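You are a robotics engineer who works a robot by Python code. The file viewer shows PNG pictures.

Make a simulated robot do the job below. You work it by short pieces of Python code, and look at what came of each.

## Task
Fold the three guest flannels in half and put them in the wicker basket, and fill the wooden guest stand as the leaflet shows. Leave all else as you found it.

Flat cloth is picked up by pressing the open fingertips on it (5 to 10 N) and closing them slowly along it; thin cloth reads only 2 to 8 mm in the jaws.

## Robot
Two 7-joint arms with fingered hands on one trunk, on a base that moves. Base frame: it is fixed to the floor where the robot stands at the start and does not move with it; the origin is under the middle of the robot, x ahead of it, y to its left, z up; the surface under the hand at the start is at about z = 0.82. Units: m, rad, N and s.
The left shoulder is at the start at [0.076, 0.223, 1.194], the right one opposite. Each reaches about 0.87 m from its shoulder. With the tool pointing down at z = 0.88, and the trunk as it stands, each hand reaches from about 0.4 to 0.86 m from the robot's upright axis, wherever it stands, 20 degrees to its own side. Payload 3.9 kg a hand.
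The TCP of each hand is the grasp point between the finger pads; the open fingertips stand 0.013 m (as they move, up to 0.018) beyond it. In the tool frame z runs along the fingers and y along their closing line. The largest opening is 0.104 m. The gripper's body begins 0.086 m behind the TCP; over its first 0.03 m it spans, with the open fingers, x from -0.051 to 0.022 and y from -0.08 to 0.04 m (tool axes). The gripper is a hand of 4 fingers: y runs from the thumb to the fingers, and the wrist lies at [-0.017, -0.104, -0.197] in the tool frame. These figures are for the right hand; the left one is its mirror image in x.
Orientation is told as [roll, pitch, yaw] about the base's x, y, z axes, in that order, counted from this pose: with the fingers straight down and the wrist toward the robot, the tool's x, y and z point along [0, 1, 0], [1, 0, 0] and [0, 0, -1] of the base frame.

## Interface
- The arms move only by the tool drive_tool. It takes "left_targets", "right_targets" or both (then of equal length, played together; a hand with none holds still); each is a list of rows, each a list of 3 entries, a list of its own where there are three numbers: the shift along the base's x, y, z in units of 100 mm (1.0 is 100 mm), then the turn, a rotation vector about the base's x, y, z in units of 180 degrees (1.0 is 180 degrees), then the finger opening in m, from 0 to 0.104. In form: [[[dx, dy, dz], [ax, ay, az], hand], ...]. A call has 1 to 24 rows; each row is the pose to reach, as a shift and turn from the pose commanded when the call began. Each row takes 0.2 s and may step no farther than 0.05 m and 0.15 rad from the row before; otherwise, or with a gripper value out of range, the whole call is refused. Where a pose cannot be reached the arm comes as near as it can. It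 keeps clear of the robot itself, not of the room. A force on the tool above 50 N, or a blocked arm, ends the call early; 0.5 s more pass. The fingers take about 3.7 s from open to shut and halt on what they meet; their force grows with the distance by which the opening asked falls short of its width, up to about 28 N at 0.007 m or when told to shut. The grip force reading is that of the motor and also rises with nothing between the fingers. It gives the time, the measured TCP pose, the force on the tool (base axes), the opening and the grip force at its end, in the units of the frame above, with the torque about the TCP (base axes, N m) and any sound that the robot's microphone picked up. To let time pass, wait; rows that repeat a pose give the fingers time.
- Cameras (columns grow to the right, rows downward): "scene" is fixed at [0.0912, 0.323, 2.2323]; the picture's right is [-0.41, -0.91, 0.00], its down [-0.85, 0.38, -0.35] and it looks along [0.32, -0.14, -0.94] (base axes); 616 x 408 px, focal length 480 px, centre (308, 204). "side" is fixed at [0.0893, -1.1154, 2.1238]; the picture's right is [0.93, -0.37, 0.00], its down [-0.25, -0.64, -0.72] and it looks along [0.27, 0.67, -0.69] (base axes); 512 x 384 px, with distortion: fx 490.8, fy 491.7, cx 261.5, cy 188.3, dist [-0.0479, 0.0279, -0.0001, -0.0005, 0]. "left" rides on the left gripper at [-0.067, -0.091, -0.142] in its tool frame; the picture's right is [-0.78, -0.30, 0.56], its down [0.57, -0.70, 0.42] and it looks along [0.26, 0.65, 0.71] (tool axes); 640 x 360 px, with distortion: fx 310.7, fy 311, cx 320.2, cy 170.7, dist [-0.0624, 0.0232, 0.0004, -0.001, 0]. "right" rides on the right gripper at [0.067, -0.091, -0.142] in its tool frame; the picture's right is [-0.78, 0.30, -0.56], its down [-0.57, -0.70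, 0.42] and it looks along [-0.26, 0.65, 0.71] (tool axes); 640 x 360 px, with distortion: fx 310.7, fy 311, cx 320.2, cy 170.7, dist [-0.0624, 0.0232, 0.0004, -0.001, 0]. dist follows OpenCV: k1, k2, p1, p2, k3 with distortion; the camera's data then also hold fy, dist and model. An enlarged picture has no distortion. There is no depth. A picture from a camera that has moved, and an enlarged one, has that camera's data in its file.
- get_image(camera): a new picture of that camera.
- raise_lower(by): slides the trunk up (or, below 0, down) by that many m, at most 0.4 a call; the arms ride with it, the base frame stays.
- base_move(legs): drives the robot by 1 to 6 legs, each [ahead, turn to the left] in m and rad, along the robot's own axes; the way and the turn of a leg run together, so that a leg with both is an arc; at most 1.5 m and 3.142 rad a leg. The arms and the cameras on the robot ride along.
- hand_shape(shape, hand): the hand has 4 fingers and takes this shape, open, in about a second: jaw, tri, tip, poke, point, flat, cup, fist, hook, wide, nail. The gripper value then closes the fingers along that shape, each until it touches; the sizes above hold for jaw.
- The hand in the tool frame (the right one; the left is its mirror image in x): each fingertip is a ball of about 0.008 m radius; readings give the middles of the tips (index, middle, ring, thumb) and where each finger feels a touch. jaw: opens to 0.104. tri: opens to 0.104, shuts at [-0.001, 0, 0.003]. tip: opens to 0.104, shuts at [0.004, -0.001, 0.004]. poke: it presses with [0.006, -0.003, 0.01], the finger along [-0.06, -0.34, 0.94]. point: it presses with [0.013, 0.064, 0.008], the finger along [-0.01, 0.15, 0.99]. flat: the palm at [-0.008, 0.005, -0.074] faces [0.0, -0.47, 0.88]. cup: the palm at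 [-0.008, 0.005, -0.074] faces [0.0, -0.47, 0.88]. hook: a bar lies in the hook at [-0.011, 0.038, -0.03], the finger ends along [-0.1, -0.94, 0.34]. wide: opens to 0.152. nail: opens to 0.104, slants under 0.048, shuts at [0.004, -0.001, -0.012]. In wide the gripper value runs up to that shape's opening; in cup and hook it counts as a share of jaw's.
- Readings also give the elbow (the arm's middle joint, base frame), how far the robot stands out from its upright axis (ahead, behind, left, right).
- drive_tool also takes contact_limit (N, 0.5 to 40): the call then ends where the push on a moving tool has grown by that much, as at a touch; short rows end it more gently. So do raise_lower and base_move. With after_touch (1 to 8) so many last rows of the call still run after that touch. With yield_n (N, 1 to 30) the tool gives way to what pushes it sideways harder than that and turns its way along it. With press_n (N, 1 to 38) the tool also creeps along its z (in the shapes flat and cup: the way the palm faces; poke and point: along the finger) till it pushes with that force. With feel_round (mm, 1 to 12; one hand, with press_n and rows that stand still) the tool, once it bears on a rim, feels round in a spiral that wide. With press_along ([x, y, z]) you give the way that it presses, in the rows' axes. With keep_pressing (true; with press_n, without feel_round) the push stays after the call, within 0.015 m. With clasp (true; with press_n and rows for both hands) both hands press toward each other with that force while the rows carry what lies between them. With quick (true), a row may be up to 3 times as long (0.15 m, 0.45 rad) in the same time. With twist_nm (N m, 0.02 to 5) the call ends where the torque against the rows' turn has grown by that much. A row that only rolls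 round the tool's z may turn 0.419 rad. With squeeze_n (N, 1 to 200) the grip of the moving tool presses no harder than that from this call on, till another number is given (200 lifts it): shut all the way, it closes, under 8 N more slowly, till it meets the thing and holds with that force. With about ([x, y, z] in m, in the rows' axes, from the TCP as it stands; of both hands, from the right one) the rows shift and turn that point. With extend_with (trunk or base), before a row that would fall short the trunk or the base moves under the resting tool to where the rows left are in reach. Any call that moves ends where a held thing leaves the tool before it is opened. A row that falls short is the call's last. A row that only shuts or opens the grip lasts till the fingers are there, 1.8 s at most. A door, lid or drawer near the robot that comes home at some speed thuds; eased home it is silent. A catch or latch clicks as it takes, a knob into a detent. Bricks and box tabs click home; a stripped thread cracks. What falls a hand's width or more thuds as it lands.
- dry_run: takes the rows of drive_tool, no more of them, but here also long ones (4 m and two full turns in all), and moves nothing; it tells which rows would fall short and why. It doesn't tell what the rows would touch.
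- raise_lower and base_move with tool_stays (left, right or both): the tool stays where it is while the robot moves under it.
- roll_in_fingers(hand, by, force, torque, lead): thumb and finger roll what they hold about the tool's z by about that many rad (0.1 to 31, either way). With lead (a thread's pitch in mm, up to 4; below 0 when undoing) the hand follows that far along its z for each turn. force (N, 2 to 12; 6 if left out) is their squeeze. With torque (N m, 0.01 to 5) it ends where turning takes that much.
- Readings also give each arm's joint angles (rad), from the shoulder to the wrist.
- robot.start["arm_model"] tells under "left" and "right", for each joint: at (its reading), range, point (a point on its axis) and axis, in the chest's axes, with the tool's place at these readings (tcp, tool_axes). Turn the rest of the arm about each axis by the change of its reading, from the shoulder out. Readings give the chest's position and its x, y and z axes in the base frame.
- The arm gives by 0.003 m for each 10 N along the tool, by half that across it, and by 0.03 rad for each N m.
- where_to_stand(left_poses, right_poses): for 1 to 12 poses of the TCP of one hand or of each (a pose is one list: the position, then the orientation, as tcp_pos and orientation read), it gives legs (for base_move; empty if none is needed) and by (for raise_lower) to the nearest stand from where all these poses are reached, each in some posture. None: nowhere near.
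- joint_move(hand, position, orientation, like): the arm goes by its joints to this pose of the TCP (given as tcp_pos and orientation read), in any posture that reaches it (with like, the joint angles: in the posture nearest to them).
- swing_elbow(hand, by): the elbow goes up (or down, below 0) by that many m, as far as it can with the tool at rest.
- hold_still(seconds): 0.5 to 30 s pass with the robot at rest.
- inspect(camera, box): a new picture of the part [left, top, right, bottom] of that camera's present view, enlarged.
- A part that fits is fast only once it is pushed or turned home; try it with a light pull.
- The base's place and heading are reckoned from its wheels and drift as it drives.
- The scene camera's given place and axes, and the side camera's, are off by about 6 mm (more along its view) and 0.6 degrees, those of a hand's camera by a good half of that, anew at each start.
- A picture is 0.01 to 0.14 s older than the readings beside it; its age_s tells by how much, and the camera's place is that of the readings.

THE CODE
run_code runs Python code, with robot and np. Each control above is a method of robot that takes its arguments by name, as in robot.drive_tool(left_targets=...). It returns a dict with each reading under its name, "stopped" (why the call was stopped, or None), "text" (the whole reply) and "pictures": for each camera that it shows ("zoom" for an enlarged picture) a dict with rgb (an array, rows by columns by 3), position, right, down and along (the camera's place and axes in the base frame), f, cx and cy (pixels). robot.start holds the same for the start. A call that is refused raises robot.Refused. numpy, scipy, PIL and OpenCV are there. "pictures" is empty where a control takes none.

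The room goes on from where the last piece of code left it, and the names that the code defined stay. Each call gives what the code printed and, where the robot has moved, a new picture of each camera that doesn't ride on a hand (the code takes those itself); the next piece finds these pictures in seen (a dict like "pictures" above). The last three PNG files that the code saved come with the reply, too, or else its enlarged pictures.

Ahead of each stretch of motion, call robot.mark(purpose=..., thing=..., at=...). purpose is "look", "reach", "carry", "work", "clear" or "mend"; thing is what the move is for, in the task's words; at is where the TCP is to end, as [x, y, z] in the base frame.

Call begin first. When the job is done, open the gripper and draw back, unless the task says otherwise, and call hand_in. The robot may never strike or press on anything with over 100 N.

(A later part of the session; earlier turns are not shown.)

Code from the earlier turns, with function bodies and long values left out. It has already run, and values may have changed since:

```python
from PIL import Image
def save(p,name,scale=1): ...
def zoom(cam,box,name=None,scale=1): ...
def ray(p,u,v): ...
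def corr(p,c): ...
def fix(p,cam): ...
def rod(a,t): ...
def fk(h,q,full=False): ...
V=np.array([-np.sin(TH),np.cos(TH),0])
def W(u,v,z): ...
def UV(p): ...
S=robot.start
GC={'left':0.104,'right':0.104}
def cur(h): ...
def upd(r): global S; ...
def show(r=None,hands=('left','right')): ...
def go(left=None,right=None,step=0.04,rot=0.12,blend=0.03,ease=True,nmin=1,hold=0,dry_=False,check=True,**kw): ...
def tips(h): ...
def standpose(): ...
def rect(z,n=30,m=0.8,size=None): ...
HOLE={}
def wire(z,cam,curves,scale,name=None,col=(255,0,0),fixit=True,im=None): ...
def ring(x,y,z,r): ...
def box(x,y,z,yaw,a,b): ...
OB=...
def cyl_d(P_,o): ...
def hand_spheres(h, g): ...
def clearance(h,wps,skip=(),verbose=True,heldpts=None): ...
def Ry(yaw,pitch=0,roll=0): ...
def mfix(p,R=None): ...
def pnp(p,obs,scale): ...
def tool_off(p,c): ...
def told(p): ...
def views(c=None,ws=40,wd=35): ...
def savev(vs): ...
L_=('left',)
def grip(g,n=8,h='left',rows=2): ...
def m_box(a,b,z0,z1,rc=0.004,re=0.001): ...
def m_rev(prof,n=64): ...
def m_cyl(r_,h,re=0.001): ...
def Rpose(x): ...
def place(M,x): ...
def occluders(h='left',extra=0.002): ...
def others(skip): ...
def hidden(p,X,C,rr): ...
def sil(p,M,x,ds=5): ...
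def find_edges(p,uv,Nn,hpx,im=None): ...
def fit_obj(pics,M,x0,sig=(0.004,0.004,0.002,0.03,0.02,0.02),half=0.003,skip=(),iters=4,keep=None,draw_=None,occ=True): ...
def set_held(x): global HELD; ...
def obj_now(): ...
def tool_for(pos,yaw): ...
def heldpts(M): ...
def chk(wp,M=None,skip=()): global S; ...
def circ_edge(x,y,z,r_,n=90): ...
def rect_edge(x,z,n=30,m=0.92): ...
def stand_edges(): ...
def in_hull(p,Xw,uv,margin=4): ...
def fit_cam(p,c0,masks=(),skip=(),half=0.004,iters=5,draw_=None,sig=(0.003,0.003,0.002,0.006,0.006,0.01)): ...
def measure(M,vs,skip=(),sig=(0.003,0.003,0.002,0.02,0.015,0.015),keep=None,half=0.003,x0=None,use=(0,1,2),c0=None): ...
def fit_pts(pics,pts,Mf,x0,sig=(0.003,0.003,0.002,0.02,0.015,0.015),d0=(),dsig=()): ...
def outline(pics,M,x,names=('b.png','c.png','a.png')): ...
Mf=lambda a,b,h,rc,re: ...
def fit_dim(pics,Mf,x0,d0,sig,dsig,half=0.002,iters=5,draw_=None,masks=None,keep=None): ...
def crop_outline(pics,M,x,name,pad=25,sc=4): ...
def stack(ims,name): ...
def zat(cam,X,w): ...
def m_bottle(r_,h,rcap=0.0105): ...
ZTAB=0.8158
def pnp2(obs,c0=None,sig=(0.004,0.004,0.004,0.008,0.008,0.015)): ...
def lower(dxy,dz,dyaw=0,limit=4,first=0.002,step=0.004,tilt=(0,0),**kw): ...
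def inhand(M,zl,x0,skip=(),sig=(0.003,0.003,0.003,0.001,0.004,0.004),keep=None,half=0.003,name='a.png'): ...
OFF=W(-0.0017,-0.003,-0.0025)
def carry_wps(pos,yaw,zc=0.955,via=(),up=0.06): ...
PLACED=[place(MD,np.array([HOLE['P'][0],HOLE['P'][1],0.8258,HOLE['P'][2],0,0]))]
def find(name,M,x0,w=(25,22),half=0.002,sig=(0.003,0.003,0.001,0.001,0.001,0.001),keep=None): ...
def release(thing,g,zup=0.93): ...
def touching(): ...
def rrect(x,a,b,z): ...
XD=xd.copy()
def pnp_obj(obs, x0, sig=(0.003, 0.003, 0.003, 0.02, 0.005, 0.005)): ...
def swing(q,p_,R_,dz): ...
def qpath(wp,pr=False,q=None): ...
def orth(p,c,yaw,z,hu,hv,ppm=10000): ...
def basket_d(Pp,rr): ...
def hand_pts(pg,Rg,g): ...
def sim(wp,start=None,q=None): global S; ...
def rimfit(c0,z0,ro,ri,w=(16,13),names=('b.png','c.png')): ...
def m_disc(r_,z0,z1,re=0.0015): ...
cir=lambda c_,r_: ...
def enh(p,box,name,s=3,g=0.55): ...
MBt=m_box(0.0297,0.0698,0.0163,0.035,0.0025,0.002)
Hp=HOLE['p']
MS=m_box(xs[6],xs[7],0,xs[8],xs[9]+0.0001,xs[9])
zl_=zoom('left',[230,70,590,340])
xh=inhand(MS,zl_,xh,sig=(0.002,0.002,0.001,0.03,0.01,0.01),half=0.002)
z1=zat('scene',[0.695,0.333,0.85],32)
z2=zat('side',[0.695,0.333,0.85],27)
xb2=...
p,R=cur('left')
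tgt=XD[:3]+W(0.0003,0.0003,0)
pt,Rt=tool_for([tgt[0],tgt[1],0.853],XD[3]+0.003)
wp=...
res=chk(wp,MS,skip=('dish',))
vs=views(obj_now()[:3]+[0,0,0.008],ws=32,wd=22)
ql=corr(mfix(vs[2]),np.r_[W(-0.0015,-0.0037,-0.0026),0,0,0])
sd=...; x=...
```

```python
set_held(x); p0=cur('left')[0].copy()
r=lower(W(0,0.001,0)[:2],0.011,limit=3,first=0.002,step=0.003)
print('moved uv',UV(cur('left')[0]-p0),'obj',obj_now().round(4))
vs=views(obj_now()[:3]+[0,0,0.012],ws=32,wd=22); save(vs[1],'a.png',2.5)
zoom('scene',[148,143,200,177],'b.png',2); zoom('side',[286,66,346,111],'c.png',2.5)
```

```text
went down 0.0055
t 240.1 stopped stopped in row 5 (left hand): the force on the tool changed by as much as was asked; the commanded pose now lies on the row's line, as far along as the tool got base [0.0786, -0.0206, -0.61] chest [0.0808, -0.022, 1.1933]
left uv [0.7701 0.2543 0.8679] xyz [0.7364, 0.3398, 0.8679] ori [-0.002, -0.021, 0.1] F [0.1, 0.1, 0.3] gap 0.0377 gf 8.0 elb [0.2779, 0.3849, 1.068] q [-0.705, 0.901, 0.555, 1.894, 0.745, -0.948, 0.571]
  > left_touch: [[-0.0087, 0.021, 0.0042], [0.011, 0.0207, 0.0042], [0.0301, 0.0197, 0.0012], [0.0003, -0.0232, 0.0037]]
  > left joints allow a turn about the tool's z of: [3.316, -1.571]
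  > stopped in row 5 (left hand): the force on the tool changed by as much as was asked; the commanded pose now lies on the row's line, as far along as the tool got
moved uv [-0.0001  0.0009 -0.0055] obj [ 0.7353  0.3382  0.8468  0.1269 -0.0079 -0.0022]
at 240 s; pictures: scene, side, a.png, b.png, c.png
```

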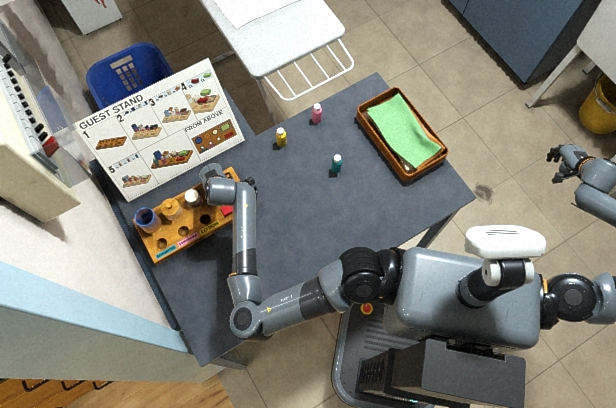

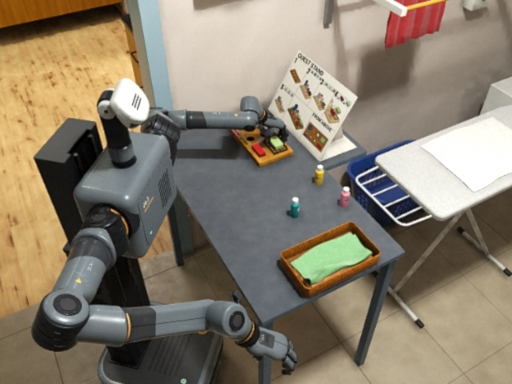

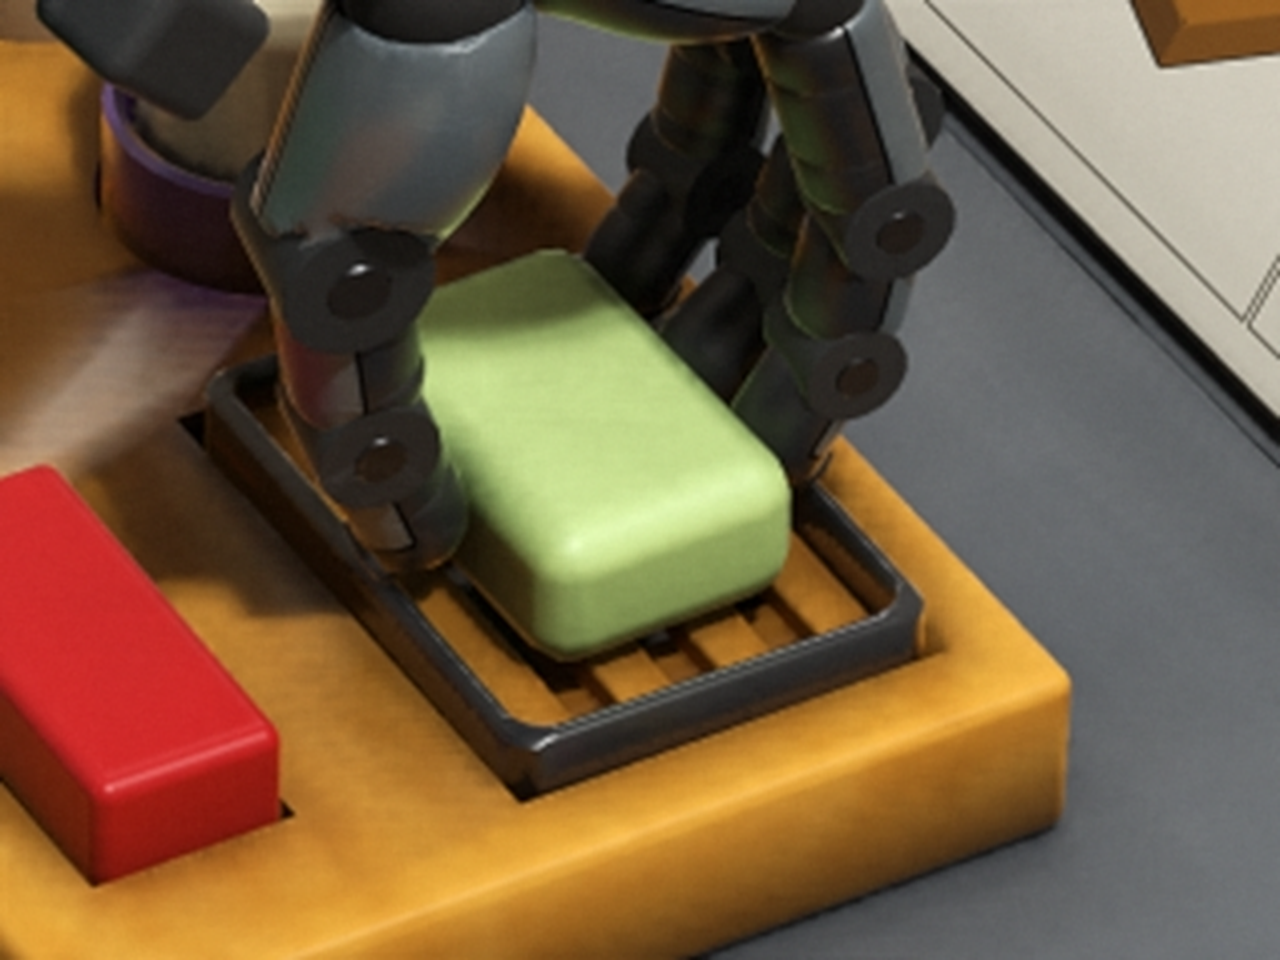

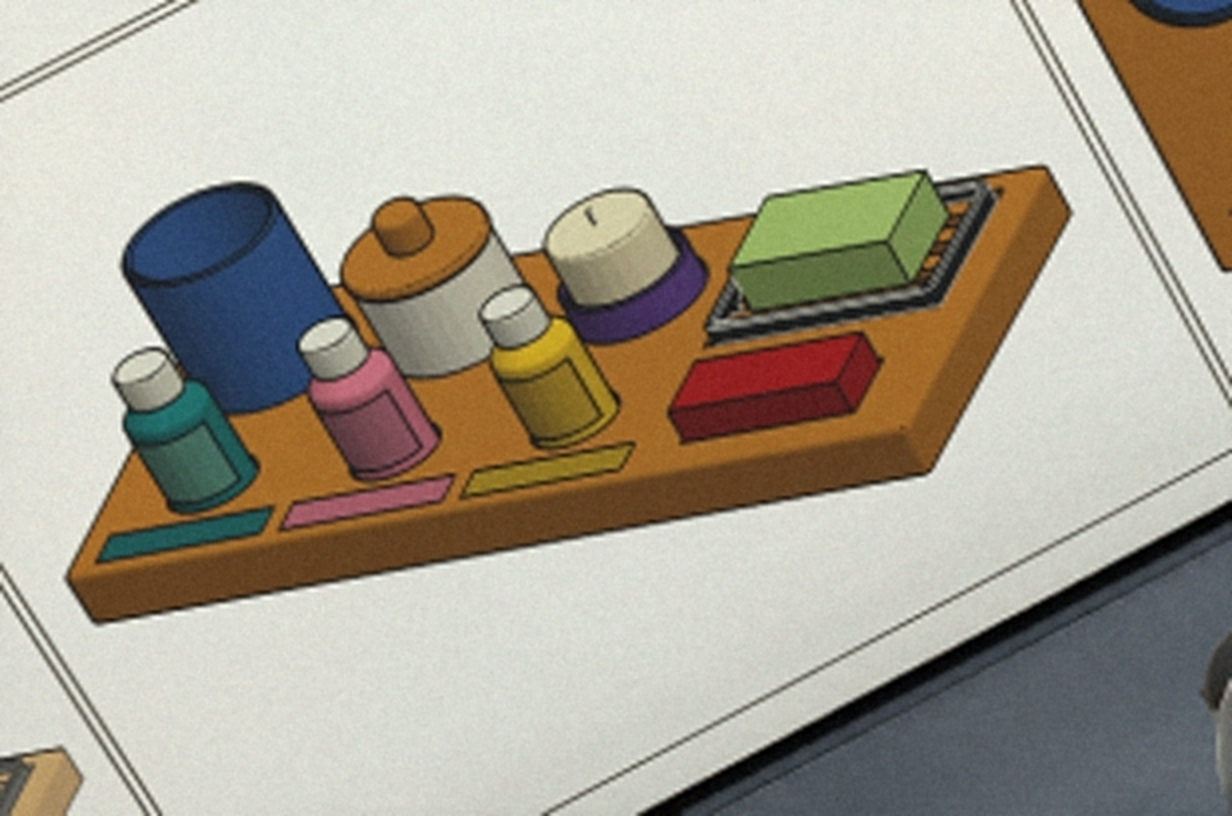

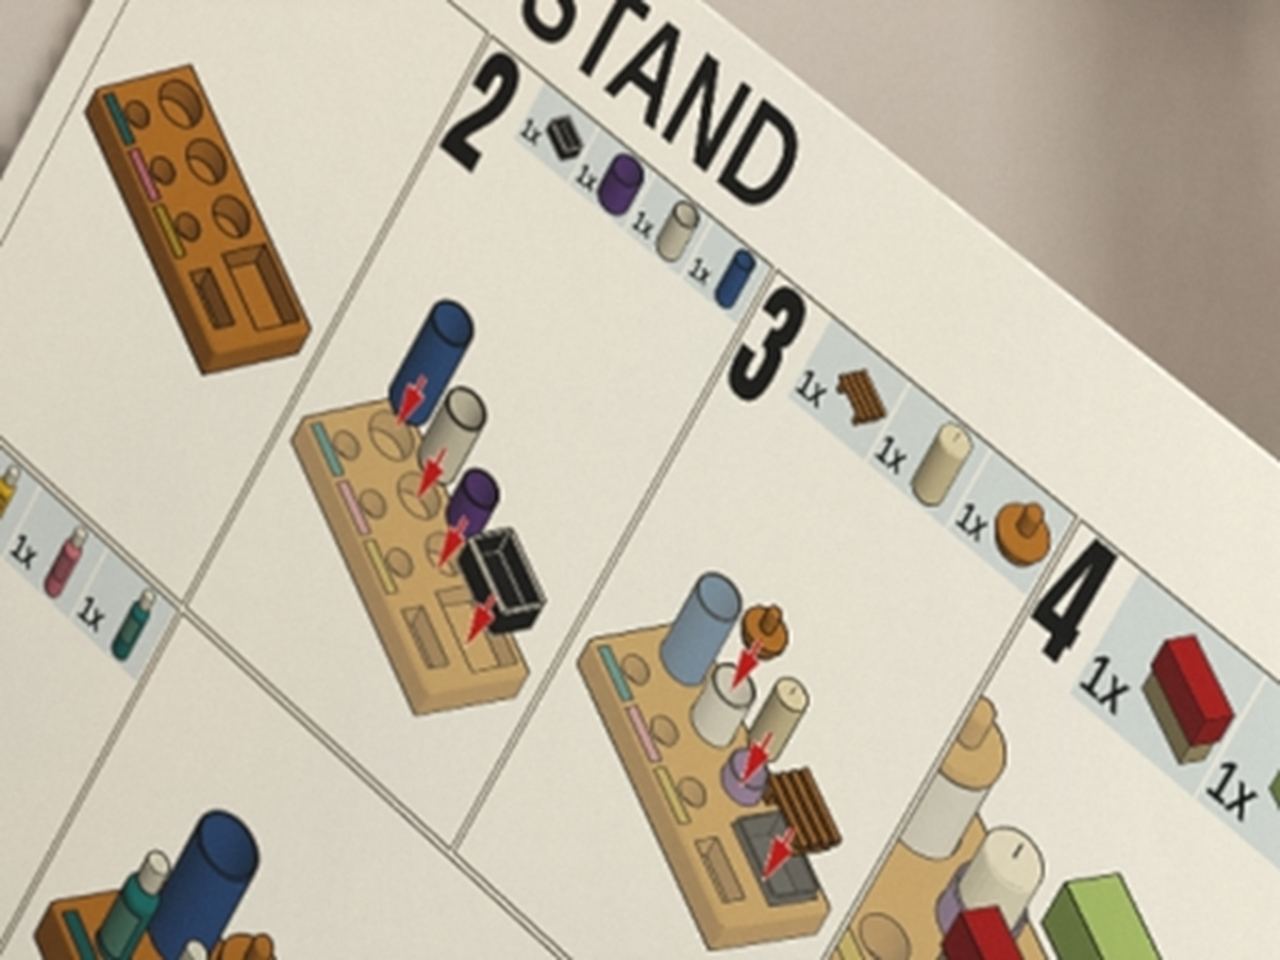

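```python
release('green soap',0.052); show(hands=L_)
BOT={'yellow':[0.8161,0.0978],'pink':[0.8501,-0.0452],'teal':[0.6568,-0.0259]}; Mbo=m_bottle(0.016,0.083); XBo={}; rows=[[],[]]; ZB={}
for k,c_ in BOT.items():
    x_,zz=find(k,Mbo,[c_[0],c_[1],ZTAB,0,0,0],w=(24,20),keep=lambda I,Xw:I[:,2]<0.06); XBo[k]=x_; ZB[k]=zz
    rows[0].append(np.array(Image.open('b.png'))[:,400:830]); rows[1].append(np.array(Image.open('c.png'))[:,380:810])
Image.fromarray(np.hstack(rows[0])).save('b.png'); Image.fromarray(np.hstack(rows[1])).save('c.png')
save(views(np.r_[XD[:2],0.855],ws=32,wd=22)[1],'a.png',2.5)
```

```text
t 241.4 stopped None base [0.0786, -0.0206, -0.61] chest [0.0809, -0.0219, 1.1933]
left uv [0.7703 0.2541 0.8677] xyz [0.7366, 0.3397, 0.8677] ori [-0.001, -0.023, 0.1] F [0.2, 0.1, 0.1] gap 0.0524 gf 0.0 elb [0.2778, 0.3851, 1.0669] q [-0.705, 0.899, 0.555, 1.894, 0.744, -0.946, 0.571]
  > left joints allow a turn about the tool's z of: [3.316, -1.571]
yellow [ 0.816   0.0977  0.8154 -0.      0.      0.    ] [0.0001 0.0001 0.0003 0.001  0.001  0.001 ]
pink [ 8.500e-01 -4.520e-02  8.155e-01 -0.000e+00  0.000e+00  1.000e-04] [0.0001 0.0001 0.0003 0.001  0.001  0.001 ]
teal [ 6.569e-01 -2.610e-02  8.146e-01 -0.000e+00 -0.000e+00  1.000e-04] [0.0001 0.0002 0.0003 0.001  0.001  0.001 ]
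at 241 s; pictures: scene, side, b.png, c.png, a.png
```

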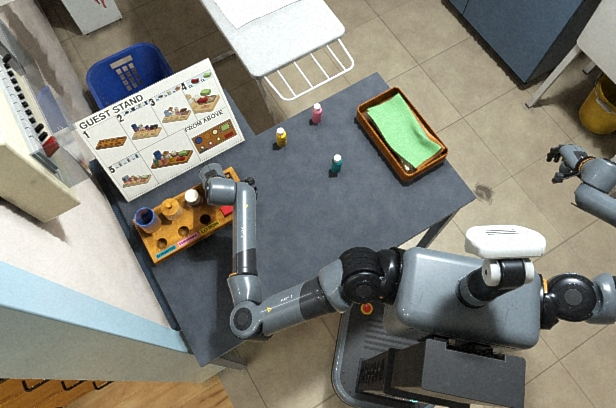

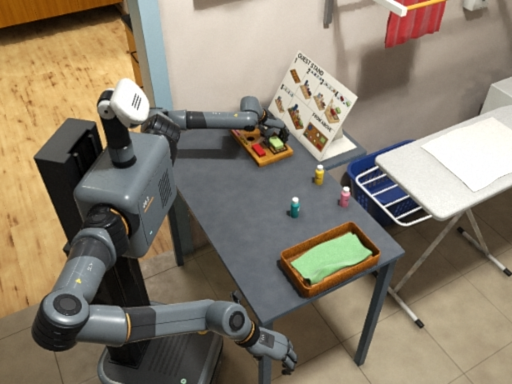

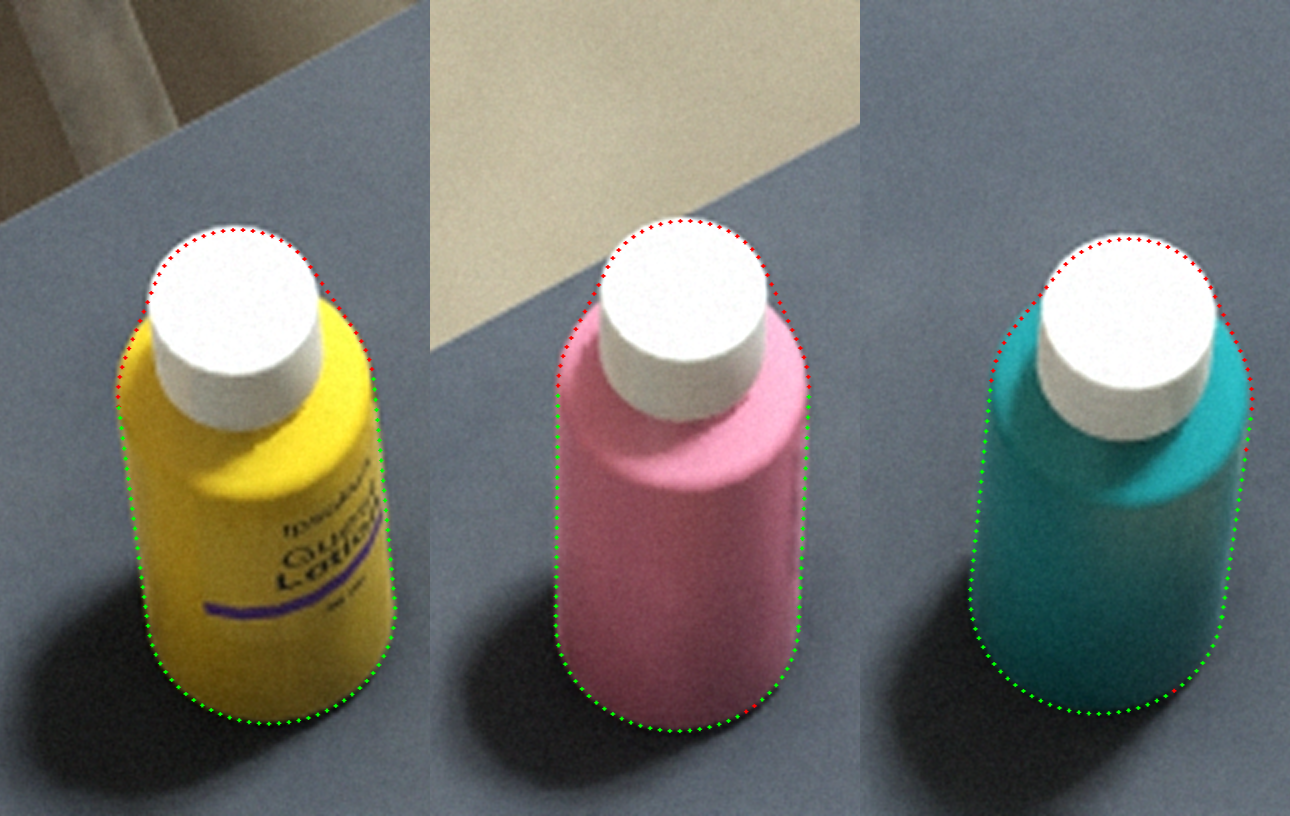

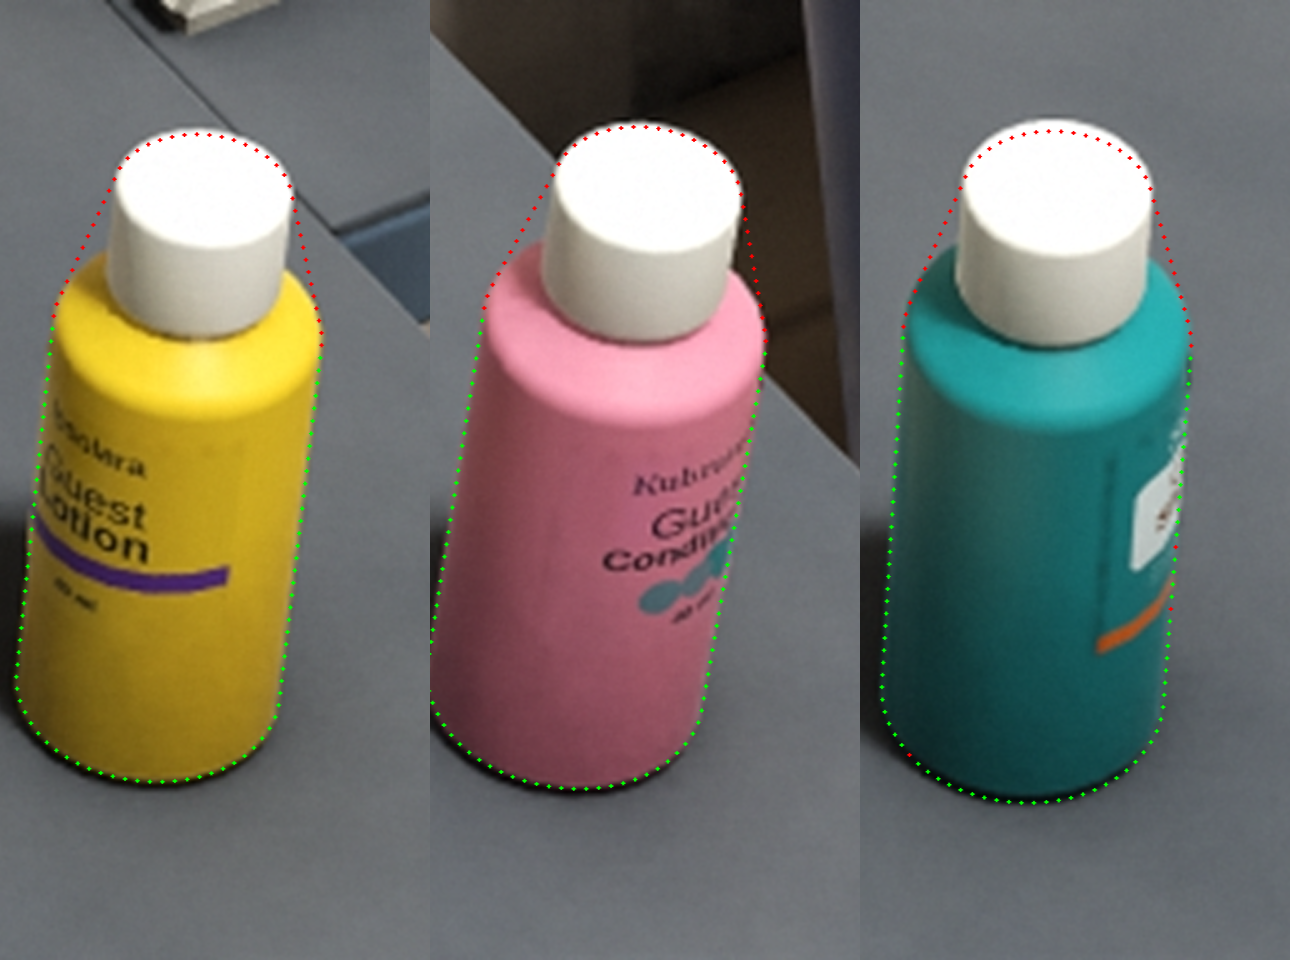

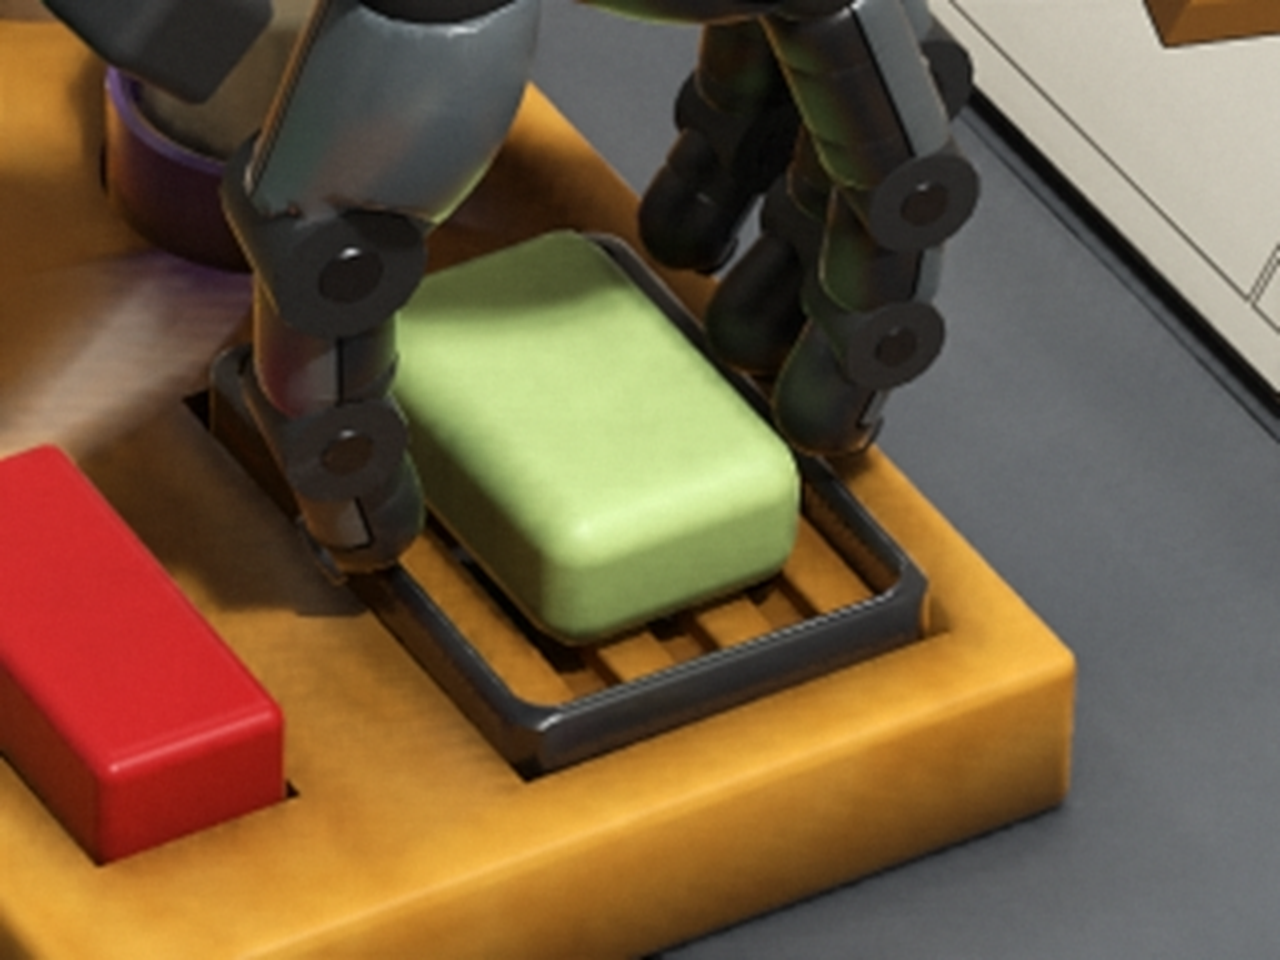

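```python
def az(p_,px,c_,r_=0.016):
    sc=2 if p_['rgb'].shape[1]>600 else 2.5; o,d=ray(p_,px[0]/sc,px[1]/sc); oo=o[:2]-np.array(c_[:2]); A=d[:2]@d[:2]; B=oo@d[:2]; C=oo@oo-r_**2
    t=(-B-np.sqrt(max(B*B-A*C,0)))/A; X=o+t*d; return round(np.degrees(np.arctan2(X[1]-c_[1],X[0]-c_[0]))%360,1),round(X[2],4)
print('yellow',az(ZB['yellow'][0],(604,609),XBo['yellow']),az(ZB['yellow'][1],(609,576),XBo['yellow']),'40ml',az(ZB['yellow'][0],(745,596),XBo['yellow']))
print('pink 40ml',az(ZB['pink'][1],(645,608),XBo['pink']),'dot',az(ZB['pink'][1],(650,580),XBo['pink']))
print('teal stripe start',az(ZB['teal'][1],(618,648),XBo['teal']))
OB['soap']=[XD[0],XD[1],0.035,0.867]
p,R=cur('left')
for k,ys in(('yellow',(0.2,0.4,0.6,0.9)),('pink',(0.6,0.9,1.1,1.3,1.5,-1.5,-2.0)),('teal',(0.6,0.9,1.2,1.5,-1.8,-2.2,-2.6,-3.0))):
    for y_ in ys:
        pg=told([XBo[k][0],XBo[k][1],0.89]); wp=[(p+[0,0,0.07],R),(np.array([0.76,0.15,0.96]),Ry(0.35*y_)),(pg+[0,0,0.06],Ry(y_,-0.025)),(pg,Ry(y_,-0.025))]
        o=sim(wp); print(k,y_,[np.round(a_,2) for a_ in o[:5]])
```

```text
yellow (np.float64(131.2), np.float64(0.8456)) (np.float64(270.1), np.float64(0.8494)) 40ml (np.float64(199.5), np.float64(0.8435))
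pink 40ml (np.float64(290.2), np.float64(0.8423)) dot (np.float64(290.2), np.float64(0.8469))
teal stripe start (np.float64(273.1), np.float64(0.8397))
yellow 0.2 [array([-0.01,  1.23, -0.19,  1.86,  0.54, -1.24,  1.28]), array([0.44, 0.33, 1.09]), np.float64(0.4), np.float64(1.12), np.float64(0.0)]
yellow 0.4 [array([ 0.07,  1.21, -0.26,  1.84,  0.51, -1.39,  1.47]), array([0.46, 0.31, 1.09]), np.float64(0.39), np.float64(1.11), np.float64(0.0)]
yellow 0.6 [array([ 0.16,  1.17, -0.33,  1.79,  0.49, -1.54,  1.62]), array([0.47, 0.3 , 1.08]), np.float64(0.39), np.float64(1.11), np.float64(0.0)]
yellow 0.9 [array([ 0.3 ,  1.1 , -0.39,  1.7 ,  0.48, -1.75,  1.83]), array([0.48, 0.27, 1.07]), np.float64(0.18), np.float64(1.11), np.float64(0.0)]
pink 0.6 [array([ 0.65,  0.91, -0.66,  1.46,  0.43, -1.63,  1.67]), array([0.53, 0.18, 1.07]), np.float64(0.29), np.float64(1.11), np.float64(0.0)]
pink 0.9 [array([ 0.75,  0.82, -0.69,  1.31,  0.44, -1.79,  1.88]), array([0.53, 0.14, 1.07]), np.float64(0.12), np.float64(1.11), np.float64(0.0)]
pink 1.1 [array([ 0.81,  0.75, -0.7 ,  1.17,  0.45, -1.88,  2.01]), array([0.54, 0.11, 1.07]), np.float64(0.03), np.float64(1.11), np.float64(0.0)]
pink 1.3 [array([ 0.95,  0.78, -0.9 ,  1.06,  0.69, -1.91,  2.23]), array([0.55, 0.1 , 1.1 ]), np.float64(0.0), np.float64(1.12), np.float64(0.0)]
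pink 1.5 [array([ 1.1 ,  0.76, -1.1 ,  0.9 ,  0.94, -1.9 ,  2.4 ]), array([0.56, 0.07, 1.13]), np.float64(0.0), np.float64(1.15), np.float64(0.0)]
pink -1.5 [array([ 0.65,  1.01, -0.35,  1.14,  1.6 , -1.26, -0.95]), array([0.53, 0.2 , 1.09]), np.float64(0.4), np.float64(1.14), np.float64(0.0)]
pink -2.0 [array([ 1.12,  0.78, -0.47,  0.36,  1.59, -1.63, -1.69]), array([0.56, 0.08, 1.15]), np.float64(0.32), np.float64(1.15), np.float64(0.0)]
teal 0.6 [array([ 0.3 ,  1.12, -0.67,  2.24,  0.45, -1.93,  2.07]), array([0.48, 0.27, 1.07]), np.float64(0.0), np.float64(1.1), np.float64(0.0)]
teal 0.9 [array([ 0.67,  1.27, -1.01,  2.2 ,  0.83, -1.96,  2.53]), array([0.53, 0.25, 1.13]), np.float64(0.0), np.float64(1.16), np.float64(0.0)]
teal 1.2 [array([ 0.97,  1.28, -1.27,  2.11,  1.15, -1.94,  2.86]), array([0.55, 0.22, 1.18]), np.float64(0.0), np.float64(1.2), np.float64(0.0)]
teal 1.5 [array([ 0.93,  1.22, -1.16,  1.97,  1.31, -2.01,  3.  ]), array([0.55, 0.21, 1.16]), np.float64(0.0), np.float64(1.22), np.float64(0.02)]
teal -1.8 [array([ 0.  ,  1.25, -0.06,  1.97,  1.75, -1.18, -0.87]), array([0.45, 0.33, 1.1 ]), np.float64(0.4), np.float64(1.13), np.float64(0.0)]
teal -2.2 [array([ 0.21,  1.18, -0.17,  1.81,  1.84, -1.47, -1.23]), array([0.48, 0.29, 1.09]), np.float64(0.4), np.float64(1.13), np.float64(0.0)]
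teal -2.6 [array([ 0.39,  1.1 , -0.28,  1.68,  1.85, -1.74, -1.53]), array([0.5 , 0.26, 1.08]), np.float64(0.21), np.float64(1.13), np.float64(0.0)]
teal -3.0 [array([ 0.54,  1.05, -0.41,  1.6 ,  1.81, -1.95, -1.82]), array([0.52, 0.22, 1.08]), np.float64(0.0), np.float64(1.13), np.float64(0.0)]
at 241 s; pictures: none, as the robot has not moved
```

```python
def lin(a,b,ya,yb,zs,mid=(),n=4,pit=-0.025):
    # lift at a, cross (turning), come down at b
    wp=[(np.array([a[0],a[1],zs[0]]),Ry(ya,pit))]; pts=[np.array(a[:2]),*[np.array(m) for m in mid],np.array(b[:2])]
    L=np.r_[0,np.cumsum([np.linalg.norm(pts[i+1]-pts[i]) for i in range(len(pts)-1)])]
    for f in np.linspace(0,1,n+1)[1:-1]:
        xy=[np.interp(f*L[-1],L,[q_[i] for q_ in pts]) for i in (0,1)]; wp.append((np.array([*xy,zs[1]]),Ry(ya+(yb-ya)*f,pit)))
    return wp+[(np.array([b[0],b[1],zs[2]]),Ry(yb,pit)),(np.array(b),Ry(yb,pit))]
def walld(q_):
    st=(*standpose(),S['chest position'][2]); pp,RR,pts,_=fk('left',q_,True); Rb=rod([0,0,1],st[2]); pts=pts@Rb.T+[st[0],st[1],st[3]]
    return [round(0.569-pts[i]@V,3) for i in (3,5,6)]
PK={k:told([XBo[k][0],XBo[k][1],0.8965]) for k in BOT}; PL={k:told([HOLE[h][0],HOLE[h][1],0.904]) for k,h in(('yellow','h3'),('pink','h2'),('teal','h1'))}
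def seq(q,start,ys,sw={}):
    a,ya=start; out=[]
    legs=[(PK['yellow'],ys[0],()),(PL['yellow'],ys[1],()),(PK['pink'],ys[2],()),(PL['pink'],ys[3],()),(PK['teal'],ys[4],()),(PL['teal'],ys[5],())]
    for i,(b,yb,mid) in enumerate(legs):
        if i in sw: q,_=swing(q,a,Ry(ya,-0.025),sw[i])
        wp=lin(a,b,ya,yb,(0.95,0.97,0.95),mid); o=sim(wp,(a,Ry(ya,-0.025)),q); q=o[0]
        print(i,yb,q.round(2),o[1].round(2),'mg',round(o[2],2),'ez',round(o[3],2),'err',round(o[4],3),'tr',round(o[5],1),'wall',walld(q)); a,ya=b,yb
q0=np.array(S['left_joint angles'])
seq(q0,(p,0.1),(0.25,0.02,1.1,-0.55,-2.3,1.28)); print()
seq(q0,(p,0.1),(0.25,0.02,1.1,-0.55,-2.3,1.28),{0:-0.08})
```

```text
0 0.25 [ 0.01  1.27 -0.22  1.87  0.56 -1.27  1.35] [0.45 0.33 1.1 ] mg 0.4 ez 1.13 err 0.0 tr 4.4 wall [np.float64(0.295), np.float64(0.56), np.float64(0.555)]
1 0.02 [-0.98  0.76  0.86  1.98  1.07 -0.92  0.19] [0.2  0.39 1.1 ] mg 0.15 ez 1.14 err 0.0 tr 5.6 wall [np.float64(0.199), np.float64(0.197), np.float64(0.2)]
2 1.1 [ 0.86  0.82 -0.8   1.21  0.57 -1.87  2.06] [0.55 0.12 1.09] mg 0.05 ez 1.16 err 0.0 tr 10.1 wall [np.float64(0.509), np.float64(0.789), np.float64(0.761)]
3 -0.55 [-0.93  0.95  0.99  1.47  1.79 -1.15 -0.88] [0.25 0.41 1.12] mg 0.06 ez 1.21 err 0.0 tr 12.9 wall [np.float64(0.192), np.float64(0.07), np.float64(0.091)]
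4 -2.3 [ 0.34  1.32 -0.36  1.78  2.   -1.42 -1.34] [0.49 0.29 1.13] mg 0.16 ez 1.2 err 0.0 tr 6.2 wall [np.float64(0.334), np.float64(0.606), np.float64(0.629)]
5 1.28 [-0.9   0.92  0.76  1.69  0.57 -1.33  1.43] [0.25 0.4  1.11] mg 0.0 ez 1.25 err 0.0 tr 12.0 wall [np.float64(0.196), np.float64(0.171), np.float64(0.14)]

0 0.25 [ 0.05  0.82  0.04  1.82  0.28 -1.45  1.  ] [0.42 0.27 1.  ] mg 0.45 ez 1.01 err 0.0 tr 3.7 wall [np.float64(0.35), np.float64(0.56), np.float64(0.555)]
1 0.02 [-0.65  0.55  0.97  1.98  0.91 -1.23 -0.01] [0.22 0.34 1.01] mg 0.38 ez 1.02 err 0.0 tr 4.7 wall [np.float64(0.253), np.float64(0.197), np.float64(0.2)]
2 1.1 [ 0.79  0.7  -0.61  1.16  0.36 -1.9   1.96] [0.53 0.11 1.06] mg 0.0 ez 1.07 err 0.0 tr 8.9 wall [np.float64(0.523), np.float64(0.789), np.float64(0.761)]
3 -0.55 [-0.81  0.88  1.05  1.48  1.64 -1.26 -0.86] [0.25 0.4  1.09] mg 0.02 ez 1.1 err 0.0 tr 11.4 wall [np.float64(0.203), np.float64(0.07), np.float64(0.091)]
4 -2.3 [ 0.28  1.22 -0.24  1.78  1.9  -1.51 -1.31] [0.49 0.29 1.1 ] mg 0.3 ez 1.14 err 0.0 tr 5.4 wall [np.float64(0.338), np.float64(0.606), np.float64(0.629)]
5 1.28 [-0.86  0.89  0.77  1.68  0.54 -1.35  1.4 ] [0.25 0.4  1.1 ] mg 0.05 ez 1.16 err 0.0 tr 10.6 wall [np.float64(0.201), np.float64(0.171), np.float64(0.14)]
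at 241 s; pictures: none, as the robot has not moved
```

```python
PLACED.append(place(MS,np.r_[XD[:2],0.844,XD[3],0,0]))
Mbo=m_rev([(0.014,0),(0.0154,0.0006),(0.016,0.002),(0.016,0.06),(0.015,0.063),(0.0106,0.0825),(0.0100,0.0835)])
yaw=0.26; Rg=Ry(yaw,-0.025); pg=told([*XBo['yellow'][:2],0.896])-Rg@np.array([0.001,0,0]); p,R=cur('left')
wp=[(p+[0,0,0.04],R,0.052),(np.array([0.765,0.25,0.935]),Ry(0.16,-0.025),0.044),(pg+[-0.008,0.025,0.048],Rg,0.044),(pg+[0,0,0.03],Rg,0.044),(pg,Rg,0.044)]
res=chk(wp,skip=('dish','soap','yellow')); assert min(v for k,v in res.items() if k!='ikerr')>0.005
robot.mark(purpose='reach',thing='yellow lotion bottle',at=[float(a) for a in pg])
r=go(left=wp,step=0.035,blend=0.02); show(hands=L_); print(tips('left')+OFF)
vs=views(ws=32,wd=24); savev(vs)
xh=inhand(Mbo,vs[2],XBo['yellow'],skip=('yellow',),keep=lambda I,Xw:(I[:,2]<0.061)|(I[:,2]>0.082))
```

```text
left {'hand-brush': 0.015, 'ikerr': 0.0} elbow [0.442 0.313 1.064] q [ 0.02  1.12 -0.15  1.85  0.47 -1.34  1.26]
t 244.3 stopped None base [0.0786, -0.0206, -0.61] chest [0.081, -0.022, 1.1933]
left uv [0.8232 0.0062 0.8986] xyz [0.8172, 0.0993, 0.8986] ori [-0.003, -0.026, 0.258] F [0.5, 0.0, -0.5] gap 0.0445 gf 0.1 elb [0.4402, 0.3132, 1.0609] q [0.007, 1.108, -0.122, 1.852, 0.468, -1.347, 1.244]
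  > left joints allow a turn about the tool's z of: [2.967, -1.047]
[[0.84772275 0.09480473 0.8934197 ]
 [0.84219664 0.11423631 0.89284889]
 [0.8370293  0.13419053 0.89689091]
 [0.78636418 0.08792202 0.89200422]]
x [8.186e-01 9.810e-02 8.142e-01 0.000e+00 1.100e-03 2.000e-04] minus x0 uv [ 0.0026  0.0002 -0.0012] sd [0.0005 0.0005 0.001  0.001  0.0036 0.0037] in tool [0.0015 0.001  0.0819]
at 244 s; pictures: scene, side, b.png, c.png, a.png
```

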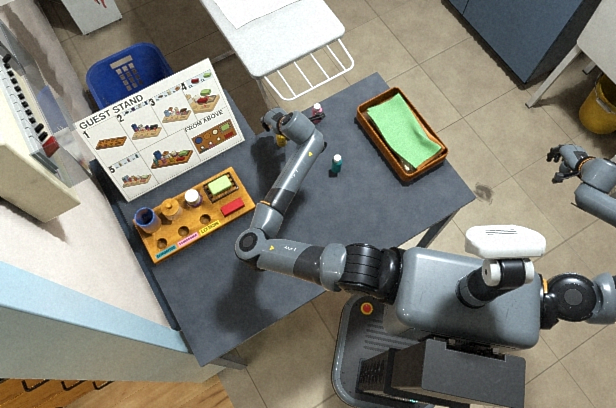

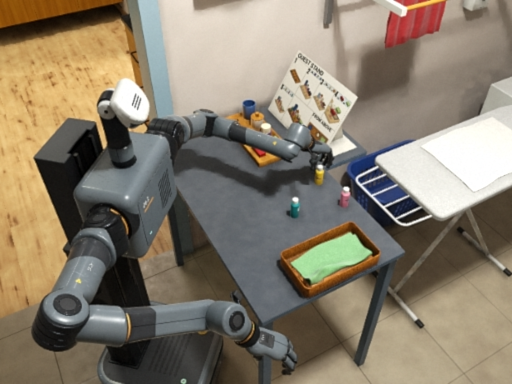

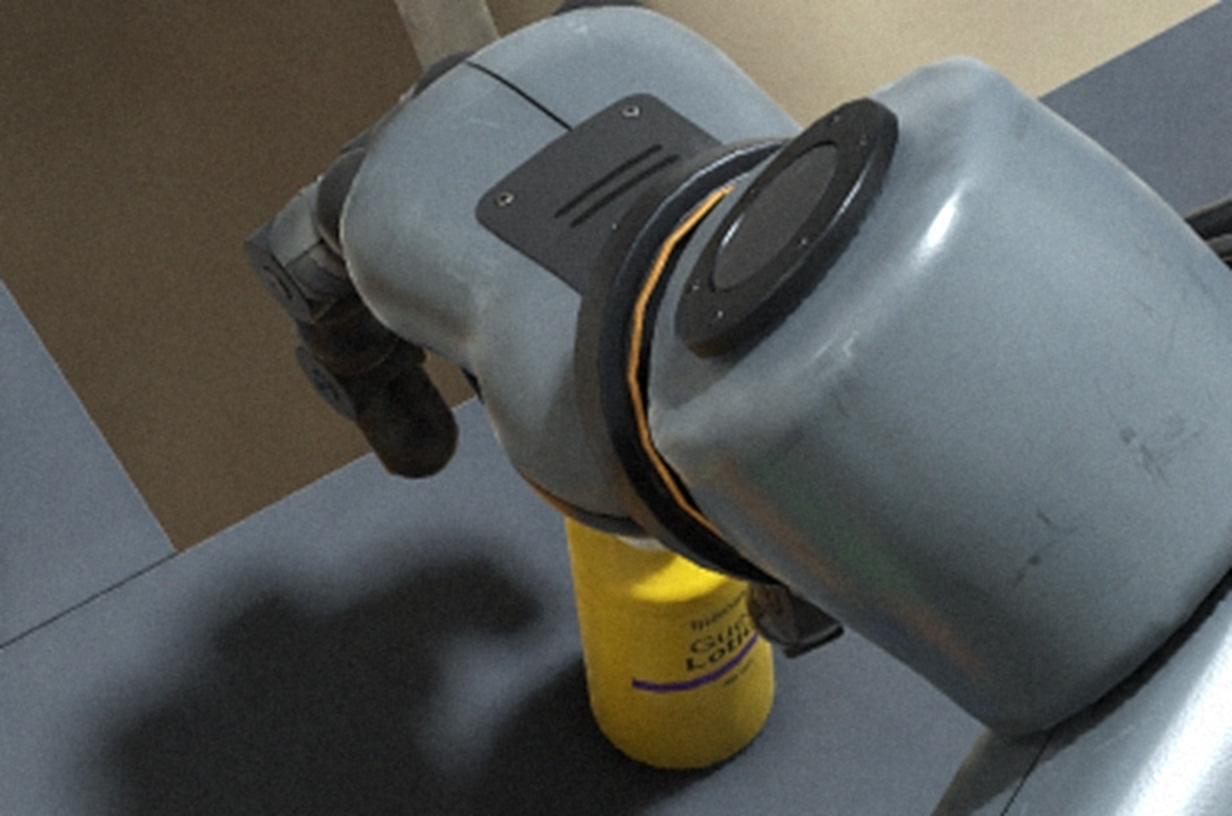

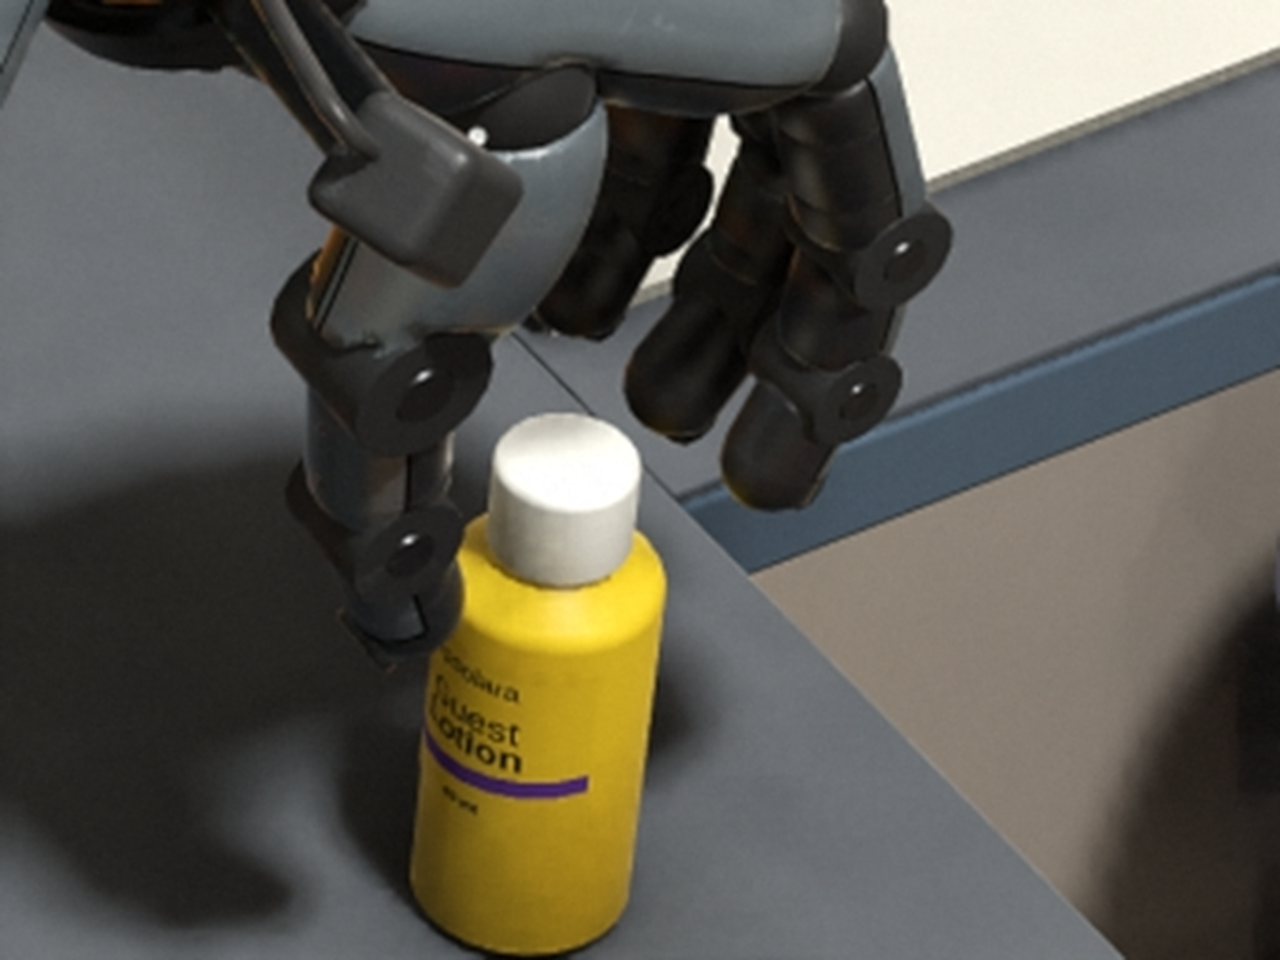

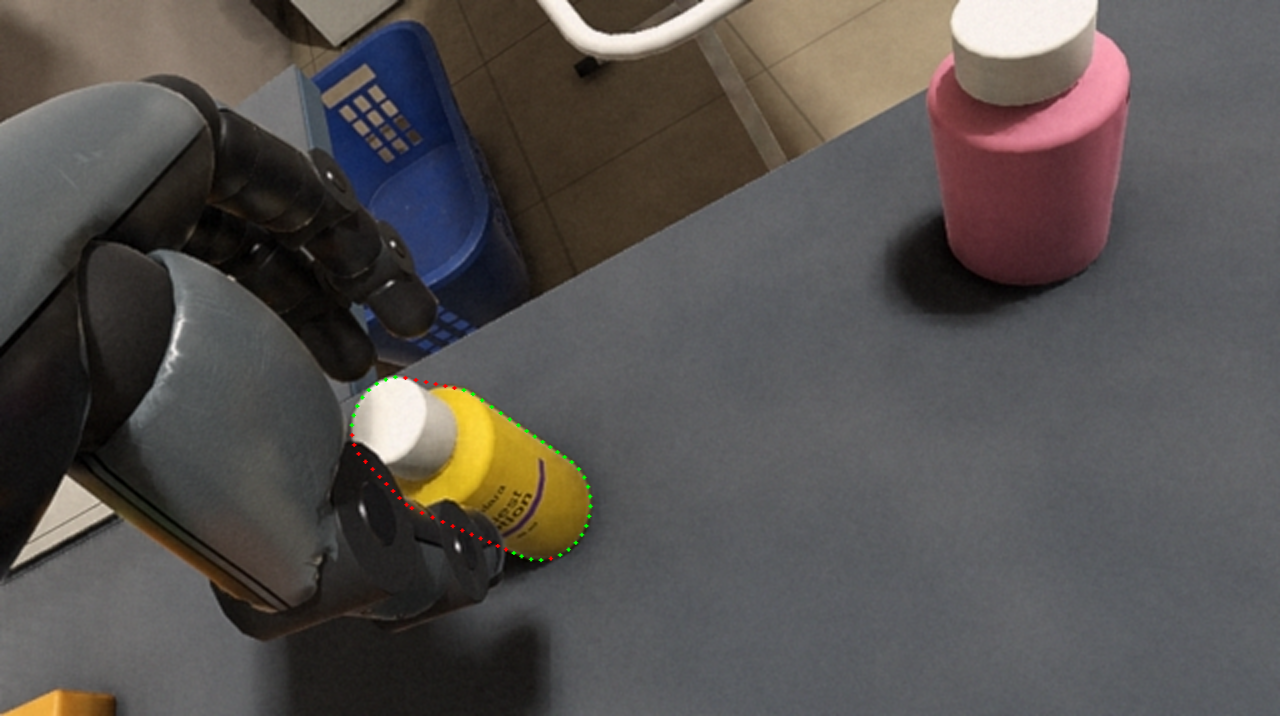

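```python
def close_on(xh,top,g,n=8,cen=(0.0012,-0.0008),zt=0.0036):
    p,R=cur('left'); c=R.T@(place(np.array([[0,0,top]]),xh)[0]-p-OFF); d=R@np.array([c[0]-cen[0],c[1]-cen[1],c[2]-zt]); print('cap in tool',c.round(4),'shift',d.round(4))
    if np.linalg.norm(d)<0.0012: d*=0
    sh=[float(a*10) for a in d]; gm=float(max(g,GC['left']-0.008))
    r=upd(robot.drive_tool(left_targets=[[sh,[0,0,0],gm]]+[[sh,[0,0,0],float(g)]]*2,squeeze_n=n)); GC['left']=float(g); return r
r=close_on(xh,0.0768,0.004); show(hands=L_); print(S['left_fingertips'],touching())
vs=views(cur('left')[0]+[0,0,-0.03],ws=32,wd=24)
kb=lambda I,Xw:(I[:,2]<0.061)|(I[:,2]>0.082)
xt,sd=fit_obj([fix(vs[0],'scene'),fix(vs[1],'side')],Mbo,XBo['yellow'],sig=(0.002,0.002,0.001,0.001,0.03,0.03),half=0.002,skip=('yellow',),keep=kb,draw_=['b.png','c.png']); print(xt.round(4),sd.round(4))
xh=inhand(Mbo,vs[2],np.r_[xh[:3]+xt[:3]-XBo['yellow'][:3],xt[3:]],skip=('yellow',),keep=kb,sig=(0.002,0.002,0.001,0.001,0.01,0.01),half=0.002)
```

```text
cap in tool [0.0012 0.003  0.0051] shift [ 0.0037  0.0009 -0.0014]
t 246.3 stopped None base [0.0786, -0.0206, -0.61] chest [0.0811, -0.0219, 1.1933]
left uv [0.8268 0.0068 0.897 ] xyz [0.8207, 0.1004, 0.897] ori [-0.005, -0.026, 0.258] F [0.1, 0.2, -0.5] gap 0.016 gf 5.8 elb [0.4411, 0.3113, 1.0609] q [0.016, 1.107, -0.126, 1.834, 0.469, -1.339, 1.237]
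  > left_touch: [[-0.0036, 0.008, 0.0028], [0.0075, 0.0103, 0.0045], -, [0.0018, -0.0087, 0.0034]]
  > left joints allow a turn about the tool's z of: [2.793, -1.047]
[[-0.0076, 0.0136, 0.0029], [0.0111, 0.0152, 0.004], [0.0301, 0.0086, -0.0002], [0.0, -0.0154, 0.0019]] 3
[ 0.8182  0.097   0.8157 -0.     -0.021   0.0091] [0.0005 0.0008 0.0009 0.001  0.0084 0.0066]
x [ 0.8204  0.097   0.8146 -0.     -0.0239  0.0089] minus x0 uv [-0.0004 -0.0004  0.0001] sd [0.0004 0.0004 0.0008 0.001  0.0066 0.0063] in tool [-0.0001 -0.0011  0.0799]
at 246 s; pictures: scene, side, b.png, c.png, a.png
```

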